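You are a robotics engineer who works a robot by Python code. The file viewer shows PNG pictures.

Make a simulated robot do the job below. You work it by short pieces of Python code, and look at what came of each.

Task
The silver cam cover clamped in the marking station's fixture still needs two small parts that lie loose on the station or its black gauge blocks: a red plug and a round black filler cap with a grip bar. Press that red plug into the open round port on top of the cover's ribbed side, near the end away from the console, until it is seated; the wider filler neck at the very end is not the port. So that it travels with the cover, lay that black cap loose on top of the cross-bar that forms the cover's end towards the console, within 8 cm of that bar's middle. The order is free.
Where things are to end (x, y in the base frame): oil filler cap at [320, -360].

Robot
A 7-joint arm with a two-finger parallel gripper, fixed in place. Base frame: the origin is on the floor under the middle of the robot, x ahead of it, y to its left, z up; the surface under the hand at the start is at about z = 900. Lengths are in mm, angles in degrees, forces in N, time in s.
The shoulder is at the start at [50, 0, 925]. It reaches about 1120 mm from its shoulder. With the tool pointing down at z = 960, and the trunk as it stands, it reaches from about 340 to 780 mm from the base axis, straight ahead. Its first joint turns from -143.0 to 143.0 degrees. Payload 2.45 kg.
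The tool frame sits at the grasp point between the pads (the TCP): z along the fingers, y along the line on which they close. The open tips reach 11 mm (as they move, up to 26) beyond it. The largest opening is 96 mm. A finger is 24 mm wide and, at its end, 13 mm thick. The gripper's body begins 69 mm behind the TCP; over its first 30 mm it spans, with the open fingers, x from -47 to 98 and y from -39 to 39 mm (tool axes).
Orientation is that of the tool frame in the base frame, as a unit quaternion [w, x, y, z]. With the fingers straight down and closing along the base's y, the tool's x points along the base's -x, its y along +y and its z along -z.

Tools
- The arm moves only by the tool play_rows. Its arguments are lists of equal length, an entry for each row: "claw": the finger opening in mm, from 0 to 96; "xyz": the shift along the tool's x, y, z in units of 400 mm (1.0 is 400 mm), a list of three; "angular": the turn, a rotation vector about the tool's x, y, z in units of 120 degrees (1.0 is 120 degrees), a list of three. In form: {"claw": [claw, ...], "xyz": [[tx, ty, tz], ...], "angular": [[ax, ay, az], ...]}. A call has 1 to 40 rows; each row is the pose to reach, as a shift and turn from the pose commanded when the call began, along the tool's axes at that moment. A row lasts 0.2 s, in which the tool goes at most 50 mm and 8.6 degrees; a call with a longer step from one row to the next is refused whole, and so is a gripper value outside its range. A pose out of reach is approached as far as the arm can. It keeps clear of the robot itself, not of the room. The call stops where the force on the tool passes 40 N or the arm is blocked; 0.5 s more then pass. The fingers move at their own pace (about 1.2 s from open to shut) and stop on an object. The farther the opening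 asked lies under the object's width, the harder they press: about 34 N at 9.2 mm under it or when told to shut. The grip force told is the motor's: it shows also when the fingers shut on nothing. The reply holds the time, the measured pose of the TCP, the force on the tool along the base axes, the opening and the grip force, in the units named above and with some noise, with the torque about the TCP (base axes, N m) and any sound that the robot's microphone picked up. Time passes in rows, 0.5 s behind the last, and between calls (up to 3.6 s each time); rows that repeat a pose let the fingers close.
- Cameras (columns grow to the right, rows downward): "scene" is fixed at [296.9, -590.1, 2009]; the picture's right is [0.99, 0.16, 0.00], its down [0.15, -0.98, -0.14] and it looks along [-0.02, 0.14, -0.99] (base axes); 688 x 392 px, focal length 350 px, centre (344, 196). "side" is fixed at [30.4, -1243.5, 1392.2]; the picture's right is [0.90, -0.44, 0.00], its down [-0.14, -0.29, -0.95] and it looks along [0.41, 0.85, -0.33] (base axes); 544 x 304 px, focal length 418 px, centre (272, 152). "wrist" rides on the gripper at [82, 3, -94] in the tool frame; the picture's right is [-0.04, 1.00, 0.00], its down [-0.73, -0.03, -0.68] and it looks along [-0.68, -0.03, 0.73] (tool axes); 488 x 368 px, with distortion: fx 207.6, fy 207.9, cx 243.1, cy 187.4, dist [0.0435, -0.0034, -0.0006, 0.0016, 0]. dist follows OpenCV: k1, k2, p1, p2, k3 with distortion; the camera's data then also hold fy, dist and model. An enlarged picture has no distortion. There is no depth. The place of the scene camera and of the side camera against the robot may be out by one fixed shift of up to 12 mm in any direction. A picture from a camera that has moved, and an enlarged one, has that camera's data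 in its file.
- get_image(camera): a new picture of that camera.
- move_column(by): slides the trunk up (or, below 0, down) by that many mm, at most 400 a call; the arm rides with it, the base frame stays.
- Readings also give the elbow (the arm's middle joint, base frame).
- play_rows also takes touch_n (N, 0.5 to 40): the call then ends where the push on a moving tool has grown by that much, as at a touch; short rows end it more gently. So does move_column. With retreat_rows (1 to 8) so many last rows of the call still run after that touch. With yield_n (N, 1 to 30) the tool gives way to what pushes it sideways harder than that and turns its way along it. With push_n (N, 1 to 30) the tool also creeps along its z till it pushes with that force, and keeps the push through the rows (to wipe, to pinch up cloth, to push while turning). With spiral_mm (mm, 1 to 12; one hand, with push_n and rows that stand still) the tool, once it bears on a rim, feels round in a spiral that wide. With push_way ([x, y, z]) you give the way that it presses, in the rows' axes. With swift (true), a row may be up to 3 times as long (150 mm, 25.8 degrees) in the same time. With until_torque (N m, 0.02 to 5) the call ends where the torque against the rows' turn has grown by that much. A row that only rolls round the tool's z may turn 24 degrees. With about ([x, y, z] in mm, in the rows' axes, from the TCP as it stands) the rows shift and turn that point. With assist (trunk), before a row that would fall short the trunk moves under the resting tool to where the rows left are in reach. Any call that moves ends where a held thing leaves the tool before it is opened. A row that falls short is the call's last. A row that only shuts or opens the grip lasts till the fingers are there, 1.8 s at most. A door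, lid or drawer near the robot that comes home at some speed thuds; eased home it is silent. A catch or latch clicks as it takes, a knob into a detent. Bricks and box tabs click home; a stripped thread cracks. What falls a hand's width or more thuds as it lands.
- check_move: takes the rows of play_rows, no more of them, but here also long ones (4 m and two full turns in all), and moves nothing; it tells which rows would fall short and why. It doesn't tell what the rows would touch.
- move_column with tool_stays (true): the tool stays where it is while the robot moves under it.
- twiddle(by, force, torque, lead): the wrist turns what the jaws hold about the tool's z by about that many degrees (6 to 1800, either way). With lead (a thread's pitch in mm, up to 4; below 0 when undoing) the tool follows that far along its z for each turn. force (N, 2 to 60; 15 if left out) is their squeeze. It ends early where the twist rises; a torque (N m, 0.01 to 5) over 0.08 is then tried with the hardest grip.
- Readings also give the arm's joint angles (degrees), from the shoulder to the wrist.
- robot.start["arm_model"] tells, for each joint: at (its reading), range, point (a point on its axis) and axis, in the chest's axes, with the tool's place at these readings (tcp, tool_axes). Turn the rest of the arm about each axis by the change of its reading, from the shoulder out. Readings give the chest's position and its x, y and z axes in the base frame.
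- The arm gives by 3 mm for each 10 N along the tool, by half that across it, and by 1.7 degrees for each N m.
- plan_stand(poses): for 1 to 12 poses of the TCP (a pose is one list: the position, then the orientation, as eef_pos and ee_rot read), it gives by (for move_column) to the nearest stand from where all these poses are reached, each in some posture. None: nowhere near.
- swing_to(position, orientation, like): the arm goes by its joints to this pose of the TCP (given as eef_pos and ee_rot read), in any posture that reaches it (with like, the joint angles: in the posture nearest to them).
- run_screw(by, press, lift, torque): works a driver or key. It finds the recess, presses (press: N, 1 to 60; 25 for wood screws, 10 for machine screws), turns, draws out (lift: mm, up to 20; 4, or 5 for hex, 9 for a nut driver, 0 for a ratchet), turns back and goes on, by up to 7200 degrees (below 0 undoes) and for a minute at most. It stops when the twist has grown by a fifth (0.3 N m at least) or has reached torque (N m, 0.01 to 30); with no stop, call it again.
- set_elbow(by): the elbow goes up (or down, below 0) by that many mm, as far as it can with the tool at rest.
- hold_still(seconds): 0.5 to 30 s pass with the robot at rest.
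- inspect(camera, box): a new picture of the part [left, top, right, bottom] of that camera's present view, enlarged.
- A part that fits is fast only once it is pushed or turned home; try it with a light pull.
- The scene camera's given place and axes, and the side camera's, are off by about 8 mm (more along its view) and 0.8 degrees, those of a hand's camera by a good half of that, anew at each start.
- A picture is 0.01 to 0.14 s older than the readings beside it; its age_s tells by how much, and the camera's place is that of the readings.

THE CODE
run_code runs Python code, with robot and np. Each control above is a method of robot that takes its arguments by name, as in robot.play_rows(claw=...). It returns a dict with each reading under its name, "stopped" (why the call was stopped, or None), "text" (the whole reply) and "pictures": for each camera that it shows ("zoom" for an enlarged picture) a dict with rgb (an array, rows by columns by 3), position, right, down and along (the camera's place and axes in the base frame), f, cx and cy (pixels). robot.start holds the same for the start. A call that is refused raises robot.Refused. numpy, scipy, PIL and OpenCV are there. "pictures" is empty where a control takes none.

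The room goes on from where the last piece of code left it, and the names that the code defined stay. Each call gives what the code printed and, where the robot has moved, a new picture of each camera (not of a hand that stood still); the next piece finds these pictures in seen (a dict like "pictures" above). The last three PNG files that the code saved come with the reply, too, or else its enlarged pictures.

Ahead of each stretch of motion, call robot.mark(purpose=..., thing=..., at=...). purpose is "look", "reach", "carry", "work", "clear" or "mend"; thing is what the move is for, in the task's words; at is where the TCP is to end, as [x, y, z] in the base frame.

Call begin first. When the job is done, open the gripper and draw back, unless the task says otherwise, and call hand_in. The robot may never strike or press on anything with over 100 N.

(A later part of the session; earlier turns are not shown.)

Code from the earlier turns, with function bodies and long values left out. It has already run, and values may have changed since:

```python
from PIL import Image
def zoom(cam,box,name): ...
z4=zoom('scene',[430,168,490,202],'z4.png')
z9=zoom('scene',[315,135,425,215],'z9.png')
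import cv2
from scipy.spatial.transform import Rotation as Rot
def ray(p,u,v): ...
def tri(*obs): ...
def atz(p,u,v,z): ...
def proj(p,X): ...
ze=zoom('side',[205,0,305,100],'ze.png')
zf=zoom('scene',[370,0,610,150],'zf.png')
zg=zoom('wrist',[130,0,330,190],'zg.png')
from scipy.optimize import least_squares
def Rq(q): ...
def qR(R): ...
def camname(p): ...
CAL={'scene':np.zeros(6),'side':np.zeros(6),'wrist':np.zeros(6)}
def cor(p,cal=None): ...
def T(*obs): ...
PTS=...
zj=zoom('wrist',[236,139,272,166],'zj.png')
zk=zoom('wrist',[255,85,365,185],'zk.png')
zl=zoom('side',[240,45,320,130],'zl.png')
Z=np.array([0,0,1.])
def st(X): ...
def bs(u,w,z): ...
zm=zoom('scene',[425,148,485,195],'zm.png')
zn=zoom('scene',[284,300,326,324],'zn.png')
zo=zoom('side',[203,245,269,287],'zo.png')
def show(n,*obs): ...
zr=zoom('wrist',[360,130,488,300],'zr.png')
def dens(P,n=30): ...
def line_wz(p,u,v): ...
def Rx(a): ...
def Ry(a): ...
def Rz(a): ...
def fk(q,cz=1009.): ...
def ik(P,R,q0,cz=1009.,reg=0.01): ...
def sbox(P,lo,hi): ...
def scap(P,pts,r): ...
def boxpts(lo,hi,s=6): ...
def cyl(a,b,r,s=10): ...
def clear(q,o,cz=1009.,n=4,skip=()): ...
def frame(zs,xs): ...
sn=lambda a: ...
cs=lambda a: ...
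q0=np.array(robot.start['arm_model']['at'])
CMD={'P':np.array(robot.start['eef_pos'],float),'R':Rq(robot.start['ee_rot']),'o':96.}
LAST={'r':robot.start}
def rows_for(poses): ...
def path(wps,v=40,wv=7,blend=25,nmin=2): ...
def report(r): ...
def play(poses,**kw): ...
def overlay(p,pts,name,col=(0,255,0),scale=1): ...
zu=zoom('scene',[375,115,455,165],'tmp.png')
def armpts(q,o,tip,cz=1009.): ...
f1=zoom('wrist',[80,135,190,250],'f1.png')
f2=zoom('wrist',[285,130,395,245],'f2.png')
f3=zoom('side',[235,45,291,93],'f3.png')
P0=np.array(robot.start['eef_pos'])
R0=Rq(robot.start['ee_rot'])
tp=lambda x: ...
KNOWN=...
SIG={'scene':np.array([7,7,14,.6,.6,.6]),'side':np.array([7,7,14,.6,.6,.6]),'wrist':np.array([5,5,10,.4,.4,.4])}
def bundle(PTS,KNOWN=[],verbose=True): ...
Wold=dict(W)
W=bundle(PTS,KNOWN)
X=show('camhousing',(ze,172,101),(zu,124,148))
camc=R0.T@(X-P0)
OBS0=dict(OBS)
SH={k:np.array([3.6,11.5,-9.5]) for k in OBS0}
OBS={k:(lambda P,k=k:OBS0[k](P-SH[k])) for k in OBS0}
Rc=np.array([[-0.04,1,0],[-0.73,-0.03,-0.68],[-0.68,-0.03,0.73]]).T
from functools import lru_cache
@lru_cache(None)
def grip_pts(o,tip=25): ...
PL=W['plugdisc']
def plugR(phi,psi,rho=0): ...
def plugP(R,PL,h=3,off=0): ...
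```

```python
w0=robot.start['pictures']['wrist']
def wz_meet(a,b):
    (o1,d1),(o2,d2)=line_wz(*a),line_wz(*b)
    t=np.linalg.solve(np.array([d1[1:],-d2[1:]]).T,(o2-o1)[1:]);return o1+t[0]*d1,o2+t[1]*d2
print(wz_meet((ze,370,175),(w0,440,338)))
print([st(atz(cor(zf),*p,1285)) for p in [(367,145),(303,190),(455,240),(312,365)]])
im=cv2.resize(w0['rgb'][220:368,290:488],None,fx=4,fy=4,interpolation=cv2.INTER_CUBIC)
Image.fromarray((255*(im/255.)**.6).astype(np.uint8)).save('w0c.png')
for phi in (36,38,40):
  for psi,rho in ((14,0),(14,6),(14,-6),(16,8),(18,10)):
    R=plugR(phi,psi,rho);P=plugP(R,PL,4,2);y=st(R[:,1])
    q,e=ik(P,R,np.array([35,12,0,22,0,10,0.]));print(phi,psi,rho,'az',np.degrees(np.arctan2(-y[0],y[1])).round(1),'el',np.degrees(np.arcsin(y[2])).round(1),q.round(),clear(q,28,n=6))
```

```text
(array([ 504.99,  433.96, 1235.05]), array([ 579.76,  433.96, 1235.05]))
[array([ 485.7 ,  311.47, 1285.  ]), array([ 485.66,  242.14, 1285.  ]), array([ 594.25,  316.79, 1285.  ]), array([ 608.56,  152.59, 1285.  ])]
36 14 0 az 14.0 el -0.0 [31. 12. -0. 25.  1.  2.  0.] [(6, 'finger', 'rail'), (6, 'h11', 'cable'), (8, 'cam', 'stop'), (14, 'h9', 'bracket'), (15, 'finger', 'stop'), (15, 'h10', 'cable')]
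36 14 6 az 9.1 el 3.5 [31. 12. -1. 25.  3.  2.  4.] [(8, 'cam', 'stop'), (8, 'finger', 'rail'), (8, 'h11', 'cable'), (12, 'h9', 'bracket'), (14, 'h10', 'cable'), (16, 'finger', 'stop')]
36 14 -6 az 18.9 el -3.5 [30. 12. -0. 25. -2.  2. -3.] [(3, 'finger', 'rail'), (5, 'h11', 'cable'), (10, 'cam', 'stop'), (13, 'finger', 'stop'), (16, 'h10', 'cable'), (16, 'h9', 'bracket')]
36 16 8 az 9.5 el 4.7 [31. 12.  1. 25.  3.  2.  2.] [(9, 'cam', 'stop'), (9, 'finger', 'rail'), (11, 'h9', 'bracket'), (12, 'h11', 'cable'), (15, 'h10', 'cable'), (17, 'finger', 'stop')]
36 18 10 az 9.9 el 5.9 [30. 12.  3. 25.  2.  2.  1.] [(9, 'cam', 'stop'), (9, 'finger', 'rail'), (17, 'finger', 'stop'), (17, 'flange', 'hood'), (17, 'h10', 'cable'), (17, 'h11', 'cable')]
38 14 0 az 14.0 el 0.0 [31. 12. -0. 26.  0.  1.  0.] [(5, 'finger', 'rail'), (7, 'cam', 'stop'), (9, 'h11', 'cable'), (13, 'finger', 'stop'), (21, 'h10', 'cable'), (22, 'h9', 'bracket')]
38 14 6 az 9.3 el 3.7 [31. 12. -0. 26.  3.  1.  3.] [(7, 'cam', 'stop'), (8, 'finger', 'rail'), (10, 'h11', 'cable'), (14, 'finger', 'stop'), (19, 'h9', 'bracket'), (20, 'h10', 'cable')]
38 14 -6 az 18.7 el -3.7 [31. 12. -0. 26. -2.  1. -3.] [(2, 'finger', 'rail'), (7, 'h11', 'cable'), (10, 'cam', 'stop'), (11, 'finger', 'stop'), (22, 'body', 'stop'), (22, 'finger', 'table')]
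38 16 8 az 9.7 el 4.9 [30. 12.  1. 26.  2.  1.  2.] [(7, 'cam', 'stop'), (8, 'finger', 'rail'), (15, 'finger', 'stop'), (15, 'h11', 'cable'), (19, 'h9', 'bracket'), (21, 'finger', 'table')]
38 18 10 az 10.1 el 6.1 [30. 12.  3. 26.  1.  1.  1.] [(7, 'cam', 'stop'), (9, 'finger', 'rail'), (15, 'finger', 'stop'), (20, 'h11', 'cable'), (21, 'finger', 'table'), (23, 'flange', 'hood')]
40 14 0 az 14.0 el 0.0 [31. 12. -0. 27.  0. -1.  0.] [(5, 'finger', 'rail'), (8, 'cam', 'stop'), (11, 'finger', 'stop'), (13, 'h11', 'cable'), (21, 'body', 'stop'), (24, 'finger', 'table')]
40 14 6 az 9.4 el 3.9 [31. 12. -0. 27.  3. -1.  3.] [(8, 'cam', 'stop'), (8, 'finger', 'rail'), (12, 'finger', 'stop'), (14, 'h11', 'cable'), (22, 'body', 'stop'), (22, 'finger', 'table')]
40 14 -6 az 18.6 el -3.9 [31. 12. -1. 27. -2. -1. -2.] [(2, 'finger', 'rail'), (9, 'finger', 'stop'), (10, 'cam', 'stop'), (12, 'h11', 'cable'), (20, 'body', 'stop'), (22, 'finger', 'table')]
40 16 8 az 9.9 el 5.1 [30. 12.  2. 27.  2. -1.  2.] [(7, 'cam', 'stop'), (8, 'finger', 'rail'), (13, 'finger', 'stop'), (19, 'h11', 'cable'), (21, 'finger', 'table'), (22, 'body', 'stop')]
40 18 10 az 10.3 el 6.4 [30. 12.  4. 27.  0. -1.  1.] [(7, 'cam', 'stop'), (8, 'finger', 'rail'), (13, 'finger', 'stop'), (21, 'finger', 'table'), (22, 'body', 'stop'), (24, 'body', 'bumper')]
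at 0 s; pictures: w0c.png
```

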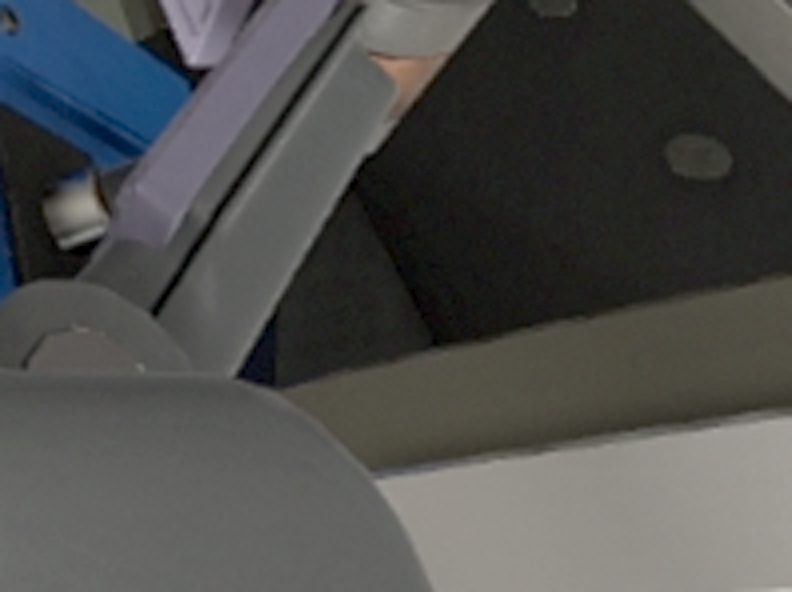

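```python
print(wz_meet((ze,370,175),(w0,440,298)),wz_meet((ze,370,152),(w0,440,330)))
print([st(atz(cor(zf),*p,1283)) for p in [(367,145),(303,190),(455,240),(322,366),(308,380)]])
```

```text
(array([ 583.56,  177.19, 1265.55]), array([ 522.81,  177.19, 1265.55])) (array([ 598.23,  128.65, 1289.2 ]), array([ 523.2 ,  128.65, 1289.2 ]))
[array([ 485.31,  312.92, 1283.  ]), array([ 485.27,  243.4 , 1283.  ]), array([ 594.16,  318.26, 1283.  ]), array([ 613.95,  159.69, 1283.  ]), array([ 616.47,  142.98, 1283.  ])]
at 0 s; pictures: none, as the robot has not moved
```

```python
OBS['bracket']=lambda P:sbox(P,(485,146,1263),(625,400,1290))
for cz in (1009,950,900):
 for phi in (38,40,42):
  for psi,rho in ((14,7),):
    R=plugR(phi,psi,rho);P=plugP(R,PL,4,2);y=st(R[:,1])
    q,e=ik(P,R,np.array([35,12,0,22,0,10,0.]),cz);print(cz,phi,psi,rho,q.round(),clear(q,28,cz,n=7))
Rp=plugR(40,14,7);Pp=plugP(Rp,PL,4,2)
wp1=bs(560,135,1075)
rows=path([(bs(545,70,1150),plugR(30,8,4),50),(wp1,Rp,28),(Pp-Rp[:,2]*60,Rp,28),(Pp,Rp,28)],blend=50,v=25,wv=6)
q=q0.copy()
for P,R,o in rows:
    q,e=ik(P,R,q);print(st(P).round(),q.round(),round(e,1),clear(q,int(o),n=4))
print(robot.check_move(**rows_for(rows))['text'])
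```

```text
1009 38 14 7 [31. 12. -0. 26.  4.  1.  4.] [(5, 'l8', 'bracket'), (6, 'cam', 'stop'), (8, 'finger', 'rail'), (10, 'h11', 'cable'), (15, 'finger', 'stop'), (17, 'h9', 'bracket'), (20, 'h10', 'cable')]
1009 40 14 7 [31. 12. -0. 27.  4. -1.  4.] [(7, 'cam', 'stop'), (8, 'finger', 'rail'), (10, 'l8', 'bracket'), (12, 'finger', 'stop'), (14, 'h11', 'cable'), (22, 'body', 'stop'), (22, 'finger', 'table')]
1009 42 14 7 [31. 12.  0. 27.  4. -2.  4.] [(8, 'cam', 'stop'), (8, 'finger', 'rail'), (10, 'finger', 'stop'), (16, 'l8', 'bracket'), (18, 'h11', 'cable'), (19, 'body', 'stop'), (22, 'body', 'bumper')]
950 38 14 7 [31. 10. -1. 25.  4.  4.  5.] [(6, 'cam', 'stop'), (8, 'finger', 'rail'), (10, 'h11', 'cable'), (15, 'finger', 'stop'), (17, 'l8', 'bracket'), (22, 'finger', 'table'), (23, 'h10', 'cable')]
950 40 14 7 [31. 10. -1. 26.  4.  2.  4.] [(7, 'cam', 'stop'), (8, 'finger', 'rail'), (12, 'finger', 'stop'), (14, 'h11', 'cable'), (22, 'body', 'stop'), (22, 'finger', 'table'), (24, 'l8', 'bracket')]
950 42 14 7 [31. 10. -0. 26.  4.  1.  4.] [(8, 'cam', 'stop'), (8, 'finger', 'rail'), (10, 'finger', 'stop'), (18, 'h11', 'cable'), (19, 'body', 'stop'), (22, 'body', 'bumper'), (22, 'finger', 'table')]
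900 38 14 7 [32.  9. -1. 24.  3.  6.  5.] [(6, 'cam', 'stop'), (8, 'finger', 'rail'), (10, 'h11', 'cable'), (15, 'finger', 'stop'), (22, 'finger', 'table'), (24, 'body', 'stop'), (25, 'flange', 'hood')]
900 40 14 7 [31.  9. -1. 25.  4.  5.  5.] [(7, 'cam', 'stop'), (8, 'finger', 'rail'), (12, 'finger', 'stop'), (14, 'h11', 'cable'), (22, 'body', 'stop'), (22, 'finger', 'table'), (25, 'body', 'bumper')]
900 42 14 7 [31.  9. -1. 25.  4.  4.  5.] [(8, 'cam', 'stop'), (8, 'finger', 'rail'), (10, 'finger', 'stop'), (18, 'h11', 'cable'), (19, 'body', 'stop'), (22, 'body', 'bumper'), (22, 'finger', 'table')]
[ 560.   52. 1224.] [ 42.   9.   1.  10.  -1.  36. -42.] 0.0 [(33, 'finger', 'bracket'), (44, 'body', 'bracket'), (51, 'h11', 'laser'), (60, 'body', 'laser')]
[ 559.   53. 1218.] [ 42.   8.   1.  12.  -1.  35. -39.] 0.0 [(33, 'finger', 'bracket'), (43, 'body', 'bracket'), (59, 'h11', 'laser'), (62, 'body', 'laser')]
[ 557.   56. 1209.] [ 42.   7.   1.  14.   0.  32. -34.] 0.0 [(35, 'finger', 'bracket'), (43, 'body', 'bracket'), (65, 'body', 'laser'), (71, 'body', 'plate')]
[ 555.   58. 1201.] [ 43.   6.   1.  16.   1.  29. -30.] 0.0 [(35, 'finger', 'bracket'), (43, 'body', 'bracket'), (69, 'body', 'laser'), (71, 'flange', 'bracket')]
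[ 554.   60. 1192.] [ 43.   5.   1.  18.   2.  26. -26.] 0.0 [(36, 'finger', 'bracket'), (42, 'body', 'bracket'), (67, 'flange', 'bracket'), (73, 'body', 'laser')]
[ 552.   62. 1183.] [ 44.   4.   1.  20.   4.  24. -22.] 0.0 [(37, 'finger', 'bracket'), (42, 'body', 'bracket'), (62, 'flange', 'bracket'), (77, 'body', 'laser')]
[ 550.   64. 1174.] [ 44.   3.   0.  22.   5.  21. -18.] 0.0 [(41, 'finger', 'bracket'), (43, 'body', 'bracket'), (58, 'flange', 'bracket'), (72, 'h11', 'bracket')]
[ 548.   66. 1165.] [ 45.   2.  -0.  24.   7.  18. -15.] 0.0 [(43, 'body', 'bracket'), (46, 'finger', 'bracket'), (56, 'flange', 'bracket'), (62, 'h11', 'bracket')]
[ 548.   73. 1152.] [ 44.   1.  -1.  26.   9.  15. -11.] 0.0 [(40, 'body', 'bracket'), (49, 'flange', 'bracket'), (49, 'h11', 'bracket'), (54, 'finger', 'bracket')]
[ 549.   86. 1132.] [42.  1. -1. 28. 11. 11. -9.] 0.0 [(31, 'body', 'bracket'), (34, 'h11', 'bracket'), (40, 'flange', 'bracket'), (65, 'l10', 'bracket')]
[ 552.  101. 1114.] [40.  1. -1. 29. 12.  9. -9.] 0.0 [(25, 'h11', 'bracket'), (31, 'body', 'bracket'), (33, 'flange', 'bracket'), (51, 'finger', 'coverend')]
[ 557.  117. 1096.] [ 38.   1.  -0.  30.  13.   6. -10.] 0.0 [(19, 'h11', 'bracket'), (31, 'flange', 'bracket'), (39, 'finger', 'coverend'), (43, 'l10', 'bracket')]
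[ 565.  131. 1078.] [ 36.   2.   0.  31.  13.   4. -10.] 0.0 [(16, 'h11', 'bracket'), (32, 'flange', 'bracket'), (33, 'l10', 'bracket'), (39, 'finger', 'coverend')]
[ 575.  143. 1061.] [ 35.   3.   0.  31.  14.   2. -10.] 0.0 [(18, 'h11', 'bracket'), (25, 'l10', 'bracket'), (32, 'flange', 'bracket'), (37, 'finger', 'coverend')]
[ 588.  154. 1044.] [ 34.   4.   0.  31.  14.   2. -10.] 0.0 [(23, 'h11', 'bracket'), (23, 'l10', 'bracket'), (38, 'flange', 'bracket'), (40, 'h10', 'bracket')]
[ 603.  165. 1028.] [33.  5.  0. 30. 14.  1. -9.] 0.0 [(21, 'l10', 'bracket'), (27, 'h10', 'bracket'), (33, 'body', 'hood'), (33, 'h11', 'bracket')]
[ 618.  175. 1011.] [32.  7.  0. 30. 15.  0. -9.] 0.0 [(17, 'l10', 'bracket'), (17, 'l9', 'bracket'), (19, 'h10', 'bracket'), (22, 'body', 'hood')]
[632. 184. 995.] [31.  8.  0. 29. 15.  0. -8.] 0.0 [(14, 'l9', 'bracket'), (18, 'finger', 'stop'), (20, 'body', 'hood'), (20, 'h10', 'bracket')]
[647. 191. 978.] [31.  9.  0. 28. 15. -0. -8.] 0.0 [(14, 'l9', 'bracket'), (16, 'finger', 'stop'), (16, 'h11', 'cable'), (19, 'body', 'hood')]
[662. 196. 959.] [30. 11.  0. 28. 15. -1. -8.] 0.0 [(11, 'l8', 'bracket'), (11, 'l9', 'bracket'), (14, 'finger', 'stop'), (14, 'h11', 'cable')]
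[672. 198. 947.] [30. 11.  0. 27. 15. -1. -8.] 0.0 [(8, 'finger', 'rail'), (10, 'l8', 'bracket'), (13, 'cam', 'stop'), (13, 'finger', 'stop')]
[677. 199. 941.] [30. 12.  0. 27. 15. -1. -8.] 0.0 [(7, 'cam', 'stop'), (8, 'finger', 'rail'), (10, 'l8', 'bracket'), (12, 'finger', 'stop')]
every row is in reach
at 0 s; pictures: scene, wrist, side
```

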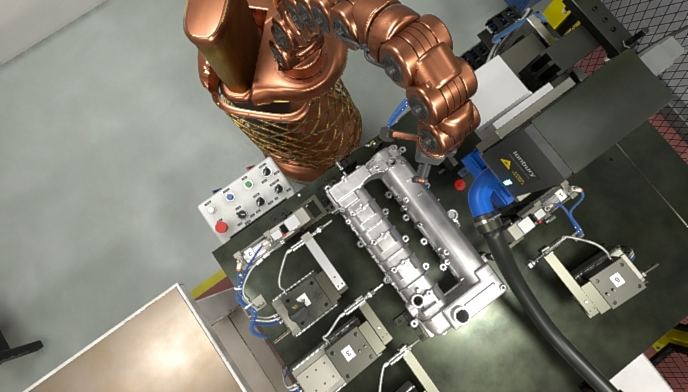

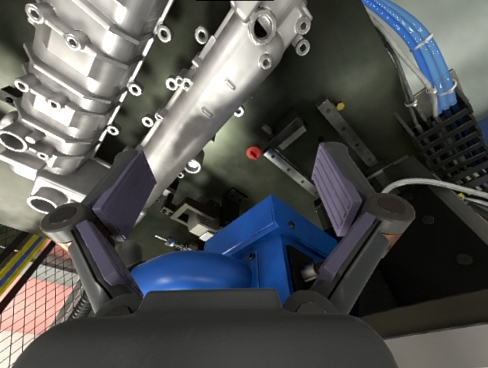

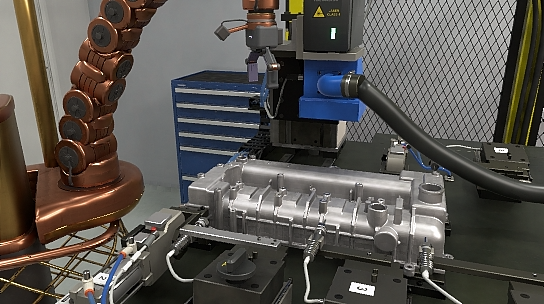

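```python
robot.mark(purpose='reach',thing='red plug',at=Pp.tolist())
r=robot.move_column(by=-90);CMD['P']=CMD['P']+[0,0,-90];report(r);LAST['r']=r
rows=path([(bs(558,95,1092),plugR(34,10,5),34),(bs(588,150,1044),Rp,28)],blend=40,v=35,wv=7)
def sim(rows,n=4,step=1):
    q=np.array(LAST['r']['joint angles'],float);cz=LAST['r']['chest position'][2];m=1e9
    for i,(P,R,o) in enumerate(rows):
        q,e=ik(P,R,q,cz)
        if i%step==0 or i==len(rows)-1:
            c=clear(q,int(o),cz,n=n);m=min(m,c[0][0]);print(st(P).round(),q.round(),round(e,1),c)
    return m
m=sim(rows)
t=robot.check_move(**rows_for(rows))['text'];print(t)
if m>=18 and 'every row' in t: r=play(rows)
```

```text
stopped None | pos [ 432.5 -359.9 1205. ] st [ 560.31   51.34 1205.  ] | err [-0.4  0.5 68. ] [ 0.    0.   -0.11]
clock: 2.3
eef_pos: [432.5, -359.9, 1205.0]
ee_rot: [0.0, 0.001, 1.0, 0.0]
contact_force: [0.3, 0.1, 0.3]
wrist_torque: [0.02, 0.0, -0.02]
opening: 96.0
grip_force: 0.0
joint angles: [32.2, 9.4, 6.1, 10.5, -11.3, 36.2, -41.7]
elbow: [256.8, -207.7, 1450.4]
out of reach, approached as far as the arm can: row 1
trunk travel left (down, up): [-578.0, 62.0]
chest position: [0.1, -0.4, 1004.4]
chest axes: [[1.0, 0.0, 0.0], [0.0, 1.0, 0.0], [0.0, 0.0, 1.0]]
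[ 561.   53. 1135.] [ 32.   8.   8.  16. -13.  30. -38.] 0.0 [(44, 'body', 'bracket'), (51, 'h11', 'bracket'), (52, 'h11', 'laser'), (60, 'flange', 'bracket')]
[ 561.   57. 1131.] [ 33.   8.   8.  17. -13.  28. -34.] 0.0 [(43, 'body', 'bracket'), (50, 'h11', 'bracket'), (59, 'flange', 'bracket'), (61, 'h11', 'laser')]
[ 560.   62. 1126.] [ 34.   6.   8.  19. -13.  26. -28.] 0.0 [(42, 'body', 'bracket'), (47, 'h11', 'bracket'), (58, 'flange', 'bracket'), (62, 'finger', 'coverend')]
[ 560.   68. 1120.] [ 34.   5.   8.  21. -12.  23. -23.] 0.0 [(42, 'body', 'bracket'), (44, 'h11', 'bracket'), (56, 'flange', 'bracket'), (57, 'finger', 'coverend')]
[ 559.   73. 1115.] [ 35.   5.   8.  22. -12.  20. -18.] 0.0 [(41, 'h11', 'bracket'), (42, 'body', 'bracket'), (53, 'finger', 'coverend'), (53, 'flange', 'bracket')]
[ 559.   78. 1109.] [ 37.   4.   7.  24. -11.  17. -12.] 0.0 [(36, 'h11', 'bracket'), (43, 'body', 'bracket'), (50, 'finger', 'coverend'), (51, 'flange', 'bracket')]
[ 559.   84. 1103.] [ 38.   3.   6.  26. -10.  14.  -7.] 0.0 [(31, 'h11', 'bracket'), (45, 'body', 'bracket'), (45, 'finger', 'coverend'), (47, 'flange', 'bracket')]
[ 558.   89. 1098.] [38.  2.  5. 28. -9. 11. -1.] 0.0 [(25, 'h11', 'bracket'), (40, 'finger', 'coverend'), (43, 'finger', 'pipe'), (43, 'flange', 'bracket')]
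[ 564.  105. 1084.] [37.  2.  3. 29. -7.  7.  4.] 0.0 [(17, 'h11', 'bracket'), (34, 'finger', 'coverend'), (36, 'finger', 'pipe'), (37, 'flange', 'bracket')]
[ 576.  127. 1064.] [36.  3.  2. 30. -5.  4.  6.] 0.0 [(21, 'h11', 'bracket'), (25, 'l10', 'bracket'), (31, 'flange', 'bracket'), (34, 'finger', 'coverend')]
[ 584.  142. 1051.] [34.  4.  2. 31. -5.  3.  7.] 0.0 [(25, 'l10', 'bracket'), (28, 'h11', 'bracket'), (34, 'flange', 'bracket'), (35, 'finger', 'coverend')]
[ 588.  150. 1044.] [34.  4.  2. 31. -5.  2.  7.] 0.0 [(25, 'l10', 'bracket'), (33, 'h11', 'bracket'), (38, 'cam', 'coverend'), (38, 'finger', 'coverend')]
every row is in reach
at 2 s; pictures: scene, wrist, side
```

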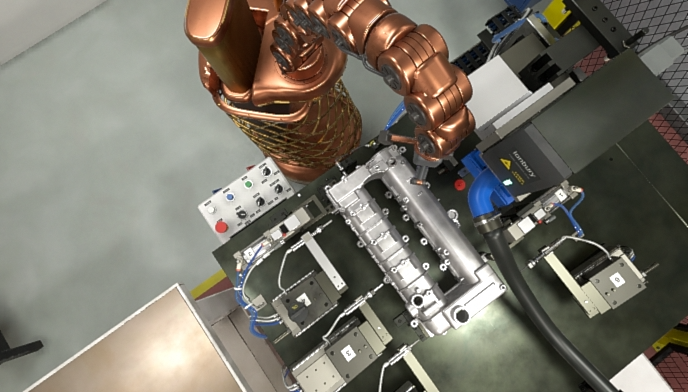

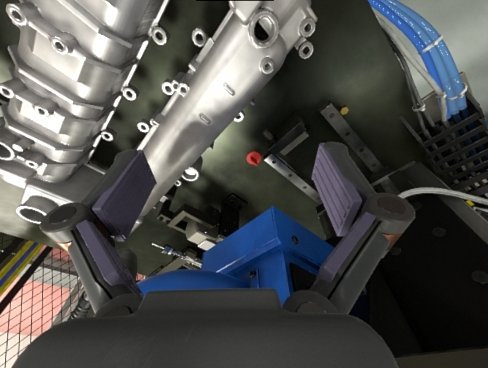

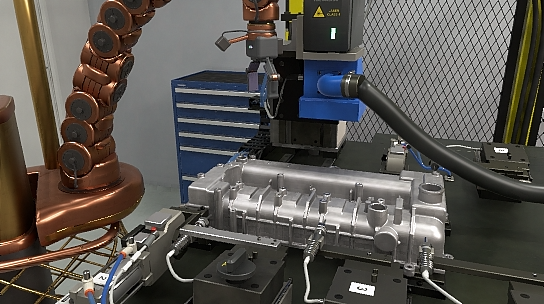

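```python
CMD.update(P=np.array(r['eef_pos'],float),R=Rq(r['ee_rot']))
q1=np.array(r['joint angles']);cz=r['chest position'][2]
print('fk',fk(q1,cz)[0])
w1=seen['wrist']
up=[(CMD['P']+Z*h,CMD['R'],96) for h in range(10,200,10)]
print(robot.check_move(**rows_for(up))['text'])
q=q1.copy();print([(h,round(ik(CMD['P']+Z*h,CMD['R'],q,cz)[1],1)) for h in range(10,200,10)])
g1=zoom('wrist',[330,230,488,368],'g1.png');Image.fromarray((255*(g1['rgb']/255.)**.6).astype(np.uint8)).save('g1.png')
g2=zoom('scene',[440,45,560,160],'g2.png')
g3=zoom('side',[250,15,330,85],'g3.png')
```

```text
fk [ 434.26 -361.26 1207.46]
would fall short: row 5, 6, 7, 8, 9, 10, 11, 12, 13, 14, 15, 16, 17, 18, 19 (row 5: joint 6 at its end (1 is at the shoulder); short by 12.0 mm and 0.0 degrees; no clear posture reaches the last pose from here; it does with the tool turned by [0.0, -30.0, 0.0] degrees about the base axes; with assist the robot looks for a place from which the rows are in reach)
[(10, np.float64(0.0)), (20, np.float64(0.0)), (30, np.float64(0.0)), (40, np.float64(1.9)), (50, np.float64(5.8)), (60, np.float64(9.6)), (70, np.float64(13.5)), (80, np.float64(17.4)), (90, np.float64(21.4)), (100, np.float64(25.3)), (110, np.float64(29.3)), (120, np.float64(33.3)), (130, np.float64(37.3)), (140, np.float64(41.3)), (150, np.float64(45.4)), (160, np.float64(49.4)), (170, np.float64(53.5)), (180, np.float64(57.6)), (190, np.float64(61.8))]
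g1.png (372, 488, 3) {'position': array([ 349.9, -357.3, 1299. ]), 'right': array([ 0.04,  1.  , -0.  ]), 'down': array([ 0.73, -0.03,  0.68]), 'along': array([ 0.68, -0.03, -0.73]), 'f': 577.8, 'cx': -172.3, 'cy': -112.8, 'age_s': 0.049}
g2.png (392, 688, 3) {'position': array([ 296.9, -590.1, 2009. ]), 'right': array([0.99, 0.16, 0.  ]), 'down': array([ 0.15, -0.98, -0.14]), 'along': array([-0.02,  0.14, -0.99]), 'f': 1192.4, 'cx': -187.8, 'cy': 514.7, 'age_s': 0.044}
g3.png (304, 544, 3) {'position': array([   30.4, -1243.5,  1392.2]), 'right': array([ 0.9 , -0.44,  0.  ]), 'down': array([-0.14, -0.29, -0.95]), 'along': array([ 0.41,  0.85, -0.33]), 'f': 1813.6, 'cx': 193.8, 'cy': 595.0, 'age_s': 0.049}
at 2 s; pictures: scene, wrist, side, g1.png, g2.png, g3.png
```

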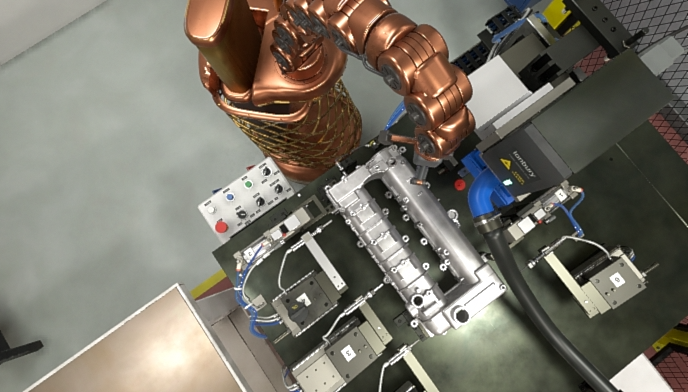

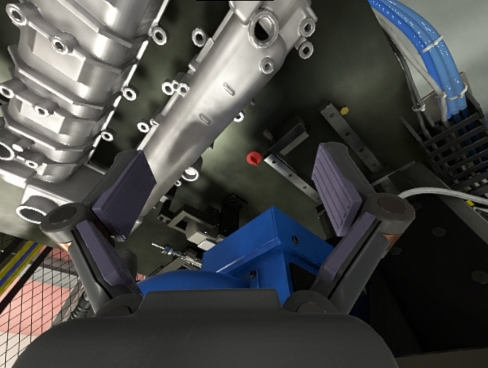

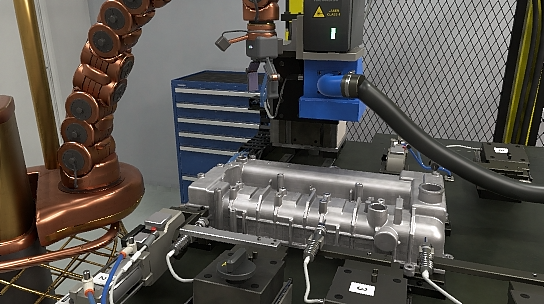

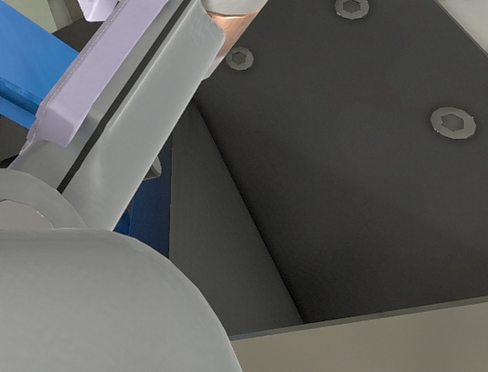

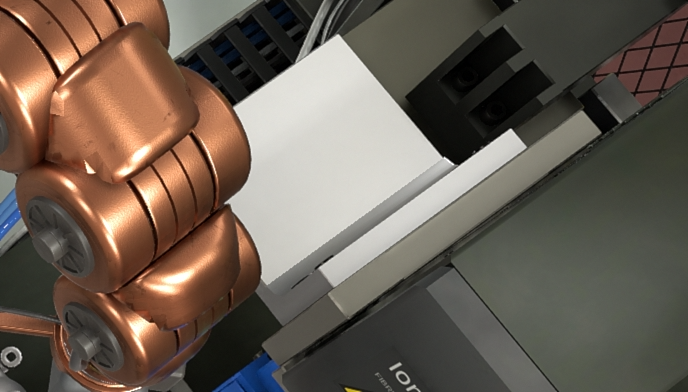

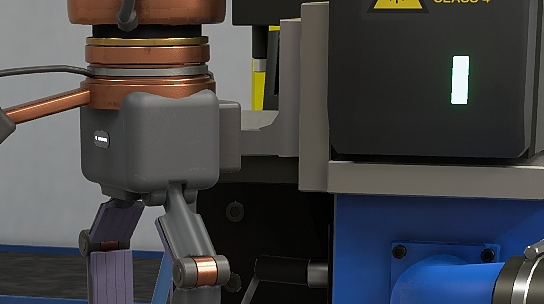

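```python
print(wz_meet((g1,400,309),(w0,440,298)),wz_meet((g1,400,309),(g3,260,156)),wz_meet((g2,256,292),(g3,255,131)))
print([st(atz(cor(g2),*p,1283)) for p in [(338,35),(235,106),(256,292),(283,325)]])
OBS['bracket']=lambda P:sbox(P,(485,168,1263),(625,400,1286))
for phi in (38,40,42):
  for psi,rho in ((14,7),(15,8),(16,9)):
    R=plugR(phi,psi,rho);P=plugP(R,PL,4,2);y=st(R[:,1])
    q,e=ik(P,R,np.array([30,12,3,26,-5,2,10.]),cz);print(phi,psi,rho,'az',np.degrees(np.arctan2(-y[0],y[1])).round(1),'el',np.degrees(np.arcsin(y[2])).round(1),q.round(),clear(q,28,cz,n=7))
rows=path([(bs(556,85,1115),plugR(32,8,5),34),(bs(588,148,1044),Rp,28)],blend=50,v=35,wv=7)
m=sim(rows)
```

```text
(array([ 528.33,  179.38, 1264.92]), array([ 523.07,  179.38, 1264.92])) (array([ 483.41, -128.51, 1313.49]), array([ 677.  , -128.51, 1313.49])) (array([ 589.28,  152.13, 1298.36]), array([ 588.  ,  152.13, 1298.36]))
[array([ 484.23,  312.25, 1283.  ]), array([ 483.42,  227.24, 1283.  ]), array([ 588.48,  159.99, 1283.  ]), array([ 615.14,  160.21, 1283.  ])]
38 14 7 az 8.5 el 4.3 [31. 12. -0. 26. -4.  1. 12.] [(6, 'cam', 'stop'), (8, 'finger', 'rail'), (9, 'l8', 'bracket'), (10, 'h11', 'cable'), (15, 'finger', 'stop'), (20, 'h9', 'bracket'), (21, 'l9', 'bracket')]
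38 15 8 az 8.7 el 4.9 [30. 12.  1. 26. -5.  1. 11.] [(7, 'cam', 'stop'), (9, 'finger', 'rail'), (11, 'l8', 'bracket'), (12, 'h11', 'cable'), (15, 'finger', 'stop'), (20, 'h9', 'bracket'), (21, 'finger', 'table')]
38 16 9 az 8.9 el 5.5 [30. 12.  2. 26. -5.  1. 10.] [(7, 'cam', 'stop'), (9, 'finger', 'rail'), (14, 'h11', 'cable'), (14, 'l8', 'bracket'), (15, 'finger', 'stop'), (20, 'h9', 'bracket'), (21, 'finger', 'table')]
40 14 7 az 8.6 el 4.5 [31. 12. -0. 27. -3. -1. 11.] [(7, 'cam', 'stop'), (8, 'finger', 'rail'), (12, 'finger', 'stop'), (14, 'h11', 'cable'), (16, 'l8', 'bracket'), (22, 'body', 'stop'), (22, 'finger', 'table')]
40 15 8 az 8.9 el 5.1 [31. 12.  1. 27. -4. -1. 11.] [(7, 'cam', 'stop'), (8, 'finger', 'rail'), (13, 'finger', 'stop'), (16, 'h11', 'cable'), (17, 'l8', 'bracket'), (21, 'finger', 'table'), (22, 'body', 'stop')]
40 16 9 az 9.1 el 5.8 [30. 12.  1. 27. -5. -0. 10.] [(7, 'cam', 'stop'), (8, 'finger', 'rail'), (13, 'finger', 'stop'), (18, 'h11', 'cable'), (20, 'l8', 'bracket'), (21, 'finger', 'table'), (22, 'body', 'stop')]
42 14 7 az 8.8 el 4.7 [31. 11. -1. 27. -3. -2. 11.] [(8, 'cam', 'stop'), (8, 'finger', 'rail'), (10, 'finger', 'stop'), (19, 'body', 'stop'), (19, 'h11', 'cable'), (22, 'body', 'bumper'), (22, 'finger', 'table')]
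42 15 8 az 9.0 el 5.3 [31. 12.  0. 27. -4. -2. 10.] [(8, 'cam', 'stop'), (8, 'finger', 'rail'), (10, 'finger', 'stop'), (19, 'body', 'stop'), (21, 'finger', 'table'), (21, 'h11', 'cable'), (22, 'body', 'bumper')]
42 16 9 az 9.3 el 6.0 [31. 12.  1. 27. -5. -2. 10.] [(8, 'cam', 'stop'), (8, 'finger', 'rail'), (11, 'finger', 'stop'), (19, 'body', 'stop'), (21, 'finger', 'table'), (22, 'body', 'bumper'), (22, 'h11', 'cable')]
[ 560.   53. 1201.] [ 32.   9.   6.  12. -11.  35. -39.] 0.0 [(52, 'h11', 'laser'), (59, 'finger', 'bracket'), (60, 'body', 'laser'), (63, 'h11', 'plate')]
[ 560.   56. 1193.] [ 32.   8.   7.  13. -11.  33. -35.] 0.0 [(58, 'finger', 'bracket'), (61, 'body', 'laser'), (62, 'h11', 'laser'), (63, 'body', 'bracket')]
[ 559.   60. 1181.] [ 33.   6.   7.  16. -11.  29. -28.] 0.0 [(58, 'finger', 'bracket'), (62, 'body', 'bracket'), (64, 'body', 'laser'), (68, 'body', 'plate')]
[ 559.   65. 1170.] [ 34.   5.   7.  18. -11.  26. -22.] 0.0 [(60, 'body', 'bracket'), (60, 'finger', 'bracket'), (68, 'body', 'laser'), (71, 'body', 'plate')]
[ 558.   69. 1158.] [ 35.   4.   7.  21. -11.  23. -16.] 0.0 [(60, 'body', 'bracket'), (65, 'finger', 'bracket'), (73, 'body', 'laser'), (74, 'body', 'plate')]
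[ 557.   73. 1146.] [ 36.   3.   7.  23. -11.  19. -10.] 0.0 [(59, 'body', 'bracket'), (68, 'h11', 'bracket'), (72, 'finger', 'bracket'), (72, 'flange', 'bracket')]
[ 557.   78. 1134.] [ 37.   3.   6.  25. -10.  16.  -4.] 0.0 [(57, 'body', 'bracket'), (59, 'h11', 'bracket'), (68, 'flange', 'bracket'), (71, 'finger', 'hood')]
[ 558.   86. 1119.] [38.  2.  4. 27. -9. 12.  3.] 0.0 [(47, 'h11', 'bracket'), (55, 'body', 'bracket'), (58, 'finger', 'coverend'), (62, 'flange', 'bracket')]
[ 566.  105. 1093.] [37.  2.  3. 29. -7.  8.  7.] 0.0 [(31, 'h11', 'bracket'), (41, 'finger', 'coverend'), (45, 'finger', 'pipe'), (52, 'flange', 'bracket')]
[ 577.  126. 1068.] [35.  3.  2. 30. -7.  5.  8.] 0.0 [(23, 'h11', 'bracket'), (38, 'finger', 'coverend'), (38, 'finger', 'pipe'), (39, 'l10', 'bracket')]
[ 584.  141. 1052.] [34.  4.  2. 30. -7.  3.  8.] 0.0 [(30, 'h11', 'bracket'), (35, 'finger', 'coverend'), (37, 'cam', 'coverend'), (39, 'l10', 'bracket')]
[ 588.  148. 1044.] [34.  4.  2. 31. -6.  2.  8.] 0.0 [(36, 'cam', 'coverend'), (36, 'finger', 'coverend'), (37, 'h11', 'bracket'), (39, 'body', 'coverend')]
at 2 s; pictures: none, as the robot has not moved
```

```python
OBS['bracket']=lambda P:sbox(P,(483,159,1263),(625,400,1290))
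Rp=plugR(41,15,8);Pp=plugP(Rp,PL,4,2)
rows=path([(bs(556,80,1115),plugR(33,9,5),34),(bs(588,143,1044),Rp,28)],blend=50,v=35,wv=7)
m=sim(rows,n=2)
robot.mark(purpose='reach',thing='red plug',at=Pp.tolist())
if m>=18: r=play(rows)
```

```text
[ 560.   53. 1201.] [ 32.   9.   6.  12. -11.  35. -39.] 0.0 [(50, 'finger', 'bracket'), (53, 'h11', 'laser')]
[ 560.   55. 1193.] [ 32.   8.   7.  13. -11.  33. -35.] 0.0 [(50, 'finger', 'bracket'), (55, 'body', 'bracket')]
[ 559.   59. 1181.] [ 33.   6.   7.  16. -11.  29. -29.] 0.0 [(50, 'finger', 'bracket'), (54, 'body', 'bracket')]
[ 559.   63. 1170.] [ 34.   5.   8.  18. -11.  26. -23.] 0.0 [(54, 'body', 'bracket'), (54, 'finger', 'bracket')]
[ 558.   66. 1158.] [ 35.   4.   8.  21. -11.  22. -17.] 0.0 [(54, 'body', 'bracket'), (60, 'finger', 'bracket')]
[ 557.   70. 1146.] [ 37.   3.   7.  23. -11.  19. -11.] 0.0 [(54, 'body', 'bracket'), (63, 'h11', 'bracket')]
[ 557.   74. 1134.] [ 38.   2.   6.  25. -10.  16.  -5.] 0.0 [(53, 'body', 'bracket'), (54, 'h11', 'bracket')]
[ 558.   81. 1119.] [39.  2.  5. 27. -9. 12.  1.] 0.0 [(45, 'h11', 'bracket'), (52, 'body', 'bracket')]
[ 566.  100. 1093.] [38.  2.  3. 29. -7.  7.  5.] 0.0 [(30, 'h11', 'bracket'), (41, 'finger', 'coverend')]
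[ 577.  121. 1068.] [36.  3.  3. 30. -7.  4.  6.] 0.0 [(22, 'h11', 'bracket'), (34, 'finger', 'pipe')]
[ 584.  136. 1052.] [35.  4.  3. 31. -7.  2.  6.] 0.0 [(30, 'h11', 'bracket'), (31, 'cam', 'coverend')]
[ 588.  143. 1044.] [35.  4.  3. 31. -6.  1.  6.] 0.0 [(30, 'cam', 'coverend'), (32, 'finger', 'coverend')]
stopped None | pos [ 516.8 -315.2 1043.7] st [ 588.31  142.55 1043.7 ] | err [-0.1  -0.54 -0.3 ] [-0.14 -0.24  0.08]
clock: 5.2
eef_pos: [516.8, -315.2, 1043.7]
ee_rot: [0.346, 0.304, 0.885, -0.067]
contact_force: [-0.2, 0.3, -0.4]
wrist_torque: [-0.01, -0.01, 0.0]
opening: 26.7
grip_force: 0.1
joint angles: [34.8, 3.9, 2.8, 31.0, -0.6, 1.2, 0.4]
elbow: [234.6, -153.2, 1402.1]
joints allow a turn about the tool's z of: [240.0, -240.0]
trunk travel left (down, up): [-578.0, 62.0]
chest position: [0.1, -0.3, 1004.4]
chest axes: [[1.0, 0.0, 0.0], [0.0, 1.0, 0.0], [0.0, 0.0, 1.0]]
at 5 s; pictures: scene, wrist, side
```

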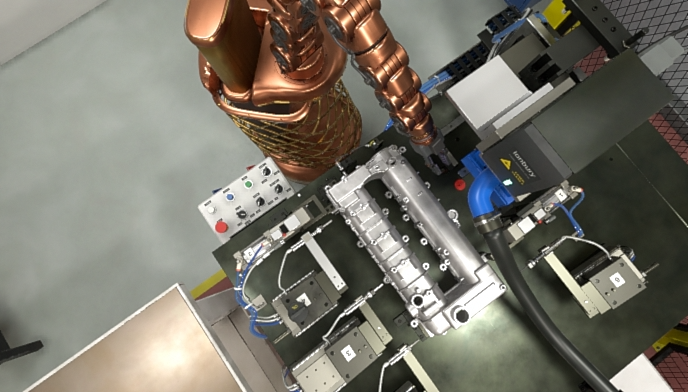

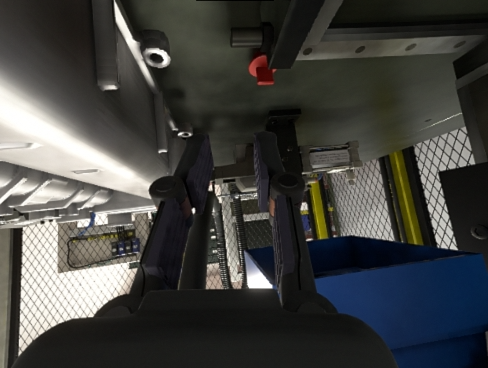

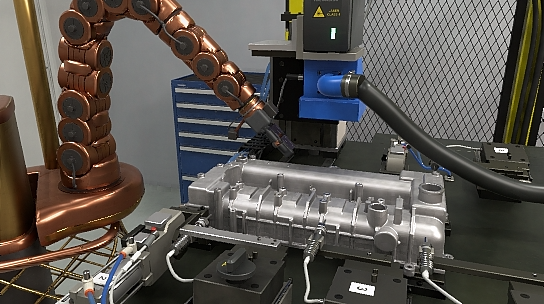

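```python
w2=seen['wrist'];r2=r
def zoom(cam,box,name=None,g=1,scale=1):
    p=robot.inspect(camera=cam,box=[float(b) for b in box])['pictures']['zoom']
    if name:
        im=(255*(p['rgb']/255.)**g).astype(np.uint8)
        if scale!=1: im=cv2.resize(im,None,fx=scale,fy=scale,interpolation=cv2.INTER_CUBIC)
        Image.fromarray(im).save(name)
    return p
h1=zoom('wrist',[232,42,302,95],'h1.png',.7)
h2=zoom('wrist',[215,0,365,110],'h2.png',.6)
h3=zoom('wrist',[165,115,305,220],'h3.png',.5)
for n in ('plugdisc','fin','stop','railhole'): print(n,proj(cor(h1),W[n]),proj(cor(h2),W[n]))
P2=np.array(r['eef_pos']);R2=Rq(r['ee_rot'])
print([proj(cor(h3),P2+R2@np.array(x)).round(1) for x in [(12,-13.3,25),(12,13.3,25),(-12,-13.3,25),(-12,13.3,25)]])
```

```text
plugdisc [230.43 165.25] [164.2 203.7]
fin [247.29 278.41] [172.12 256.88]
stop [268.07 173.12] [181.89 207.39]
railhole [532.45  77.47] [306.15 162.44]
[array([147.6,  69.6]), array([304.1,  63.6]), array([167.3, 182.9]), array([305.6, 178.3])]
at 5 s; pictures: h1.png, h2.png, h3.png
```

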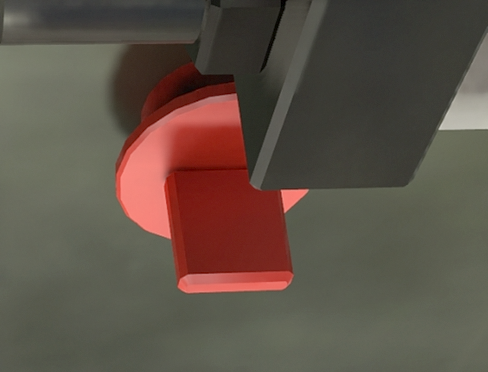

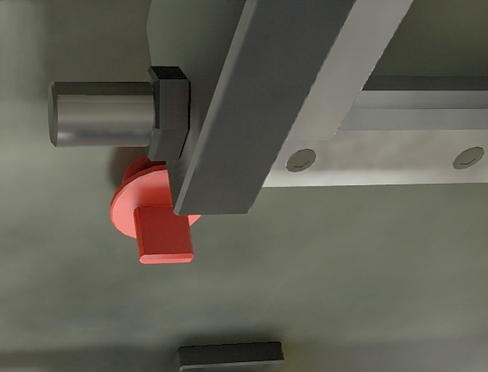

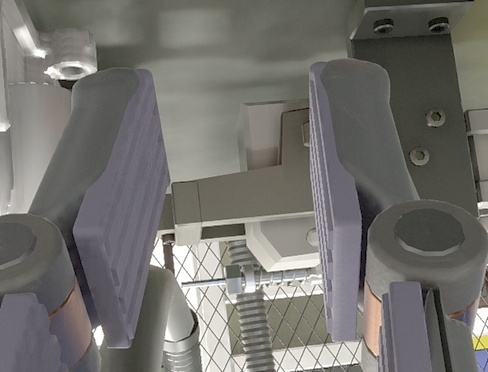

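```python
h4=zoom('scene',[390,50,540,200],'h4.png',.8)
h5=zoom('side',[180,25,330,170],'h5.png',.8)
h6=zoom('scene',[412,130,482,196],'h6.png',.6)
```

```text
at 5 s; pictures: h4.png, h5.png, h6.png
```

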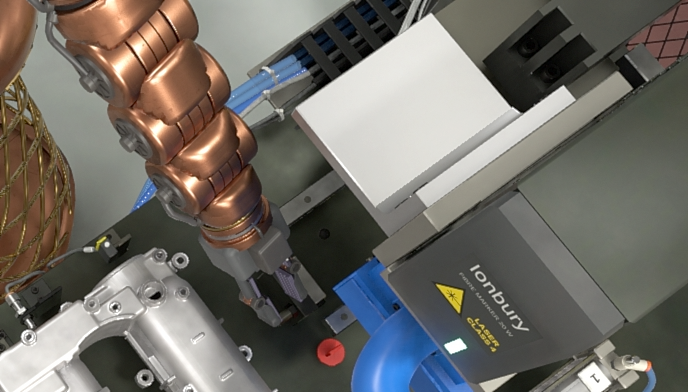

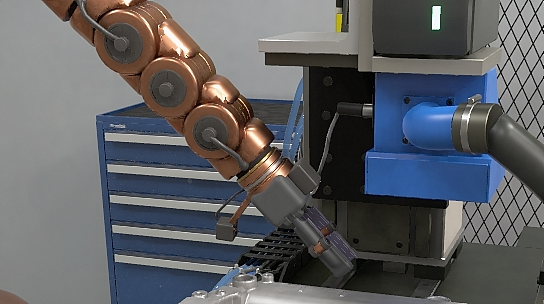

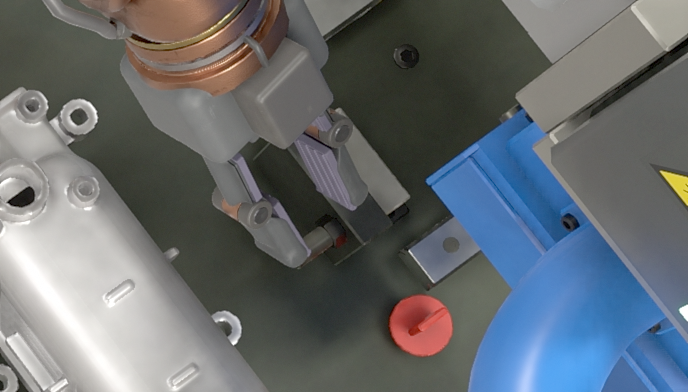

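```python
def Rcam(p):
    R=np.array([p['right'],p['down'],p['along']]).T;U_,_,Vt=np.linalg.svd(R);return U_@Vt
def samepose(ps):
    o=np.mean([p['position'] for p in ps],0);R=Rot.from_matrix([Rcam(p) for p in ps]).mean().as_matrix()
    for p in ps: p['position']=o.copy();p['right'],p['down'],p['along']=R.T.copy()
RTC=R0.T@Rcam(w0);PTC=R0.T@(np.array(w0['position'])-P0);print(PTC,R2.T@(np.array(w2['position'])-P2),[R2.T@(np.array(p['position'])-P2) for p in (h1,h2,h3)])
print(np.degrees(Rot.from_matrix((R2@RTC).T@Rcam(w2)).as_rotvec()))
samepose([w2,h1,h2,h3])
PTS['fin']=[(z4,367,180),(zj,240,250.5),(h1,236,285)]
PTS['stop'].append((h1,257,188));PTS['railhole'].append((h2,301,159));PTS['hoodLF'].append((w2,245,249))
PTS['shelf']=[(h4,295,111),(h5,258,40)]
PTS['bumper']=[(zm,208,211),(zk,66,150),(h2,51,113)]
Wold=dict(W)
W=bundle(PTS,KNOWN,verbose=('fin','plugdisc','stop','railhole','hoodLF','shelf','port','capdisc','bumper'))
zt_=W['fin'][2]
print('fin ends',st(atz(cor(h1),179,286,zt_-1)),st(atz(cor(h1),293,282,zt_-1)))
def atu(p,u,v,uu):
    o,d=line_wz(p,u,v);return o+d*(uu-o[0])/d[0]
uf=st(W['fin'])[0]
print('fin base',atu(h1,200,170,uf-2.5),'fin top front',atu(h1,236,274,uf-2.5))
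print('stop top',[st(atz(cor(h2),*p,W['stop'][2])) for p in [(176,213),(248,213)]],[st(atz(cor(zk),*p,W['stop'][2])) for p in [(89,216),(109,237),(199,120),(221,146)]])
print('rail',[st(atz(cor(z4),*p,W['railhole'][2])) for p in [(320,50),(368,111)]],[st(atz(cor(zj),*p,W['railhole'][2])) for p in [(372,211),(470,133),(359,172)]])
```

```text
[ 82.6   4.  -93.7] [ 81.56   4.55 -94.29] [array([ 81.56,   4.55, -94.29]), array([ 81.56,   4.55, -94.29]), array([ 81.56,   4.55, -94.29])]
[0.19 0.09 0.08]
{'scene': array([-1.5 , -0.98, -2.6 ,  0.16, -0.35, -0.11]), 'side': array([ 0.34, -0.78, -6.7 , -0.57, -0.11,  0.54]), 'wrist': array([ 7.27,  3.39, 11.1 ,  0.39, -0.58, -0.17])} [3.52 4.16 5.2  0.26 0.21 0.2  3.92 4.61 6.04 0.25 0.23 0.23 0.57 0.47
 0.59 0.15 0.2  0.2 ]
port [ 510.8  -704.35 1034.74] st [ 859.24 -136.86 1034.74] sd [1.67 2.46 2.35] res [0.48 0.48]
plugdisc [ 624.62 -341.07  907.24] st [682.85 200.51 907.24] sd [1.94 1.31 2.83] res [0.15 0.15]
fin [ 623.86 -341.18  928.59] st [682.39 199.88 928.59] sd [1.52 1.19 1.21] res [0.26 0.37 0.19]
capdisc [ 197.18 -781.74 1050.54] st [ 692.2  -413.35 1050.54] sd [2.   2.99 2.65] res [0.13 0.13]
railhole [ 633.4  -296.43  913.48] st [657.49 238.27 913.48] sd [1.74 1.06 1.43] res [0.05 0.04 0.03]
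hoodLF [ 558.78 -322.48 1111.53] st [ 623.15  167.09 1111.53] sd [1.31 0.82 1.33] res [ 8.24  5.8   7.82 19.96]
stop [ 577.2  -313.21  951.04] st [629.62 186.67 951.04] sd [1.42 0.98 1.26] res [0.53 0.69 0.73]
shelf [ 456.06 -233.56 1297.7 ] st [ 487.63  157.34 1297.7 ] sd [1.17 1.5  0.94] res [0.3 0.3]
bumper [ 545.48 -323.82  937.4 ] st [614.69 156.74 937.4 ] sd [1.37 1.11 1.55] res [1.3  1.17 0.49]
fin ends [683.97 191.31 927.59] [683.9  209.66 927.59]
fin base [679.89 195.92 911.09] fin top front [679.89 199.36 928.61]
stop top [array([629.68, 187.14, 951.04]), array([630.31, 206.12, 951.04])] [array([628.95, 186.22, 951.04]), array([630.39, 203.53, 951.04]), array([557.19, 186.4 , 951.04]), array([558.06, 205.03, 951.04])]
rail [array([646.98, 217.85, 913.48]), array([668.35, 217.87, 913.48])] [array([668.19, 218.03, 913.48]), array([646.69, 218.82, 913.48]), array([664.35, 210.88, 913.48])]
at 5 s; pictures: none, as the robot has not moved
```

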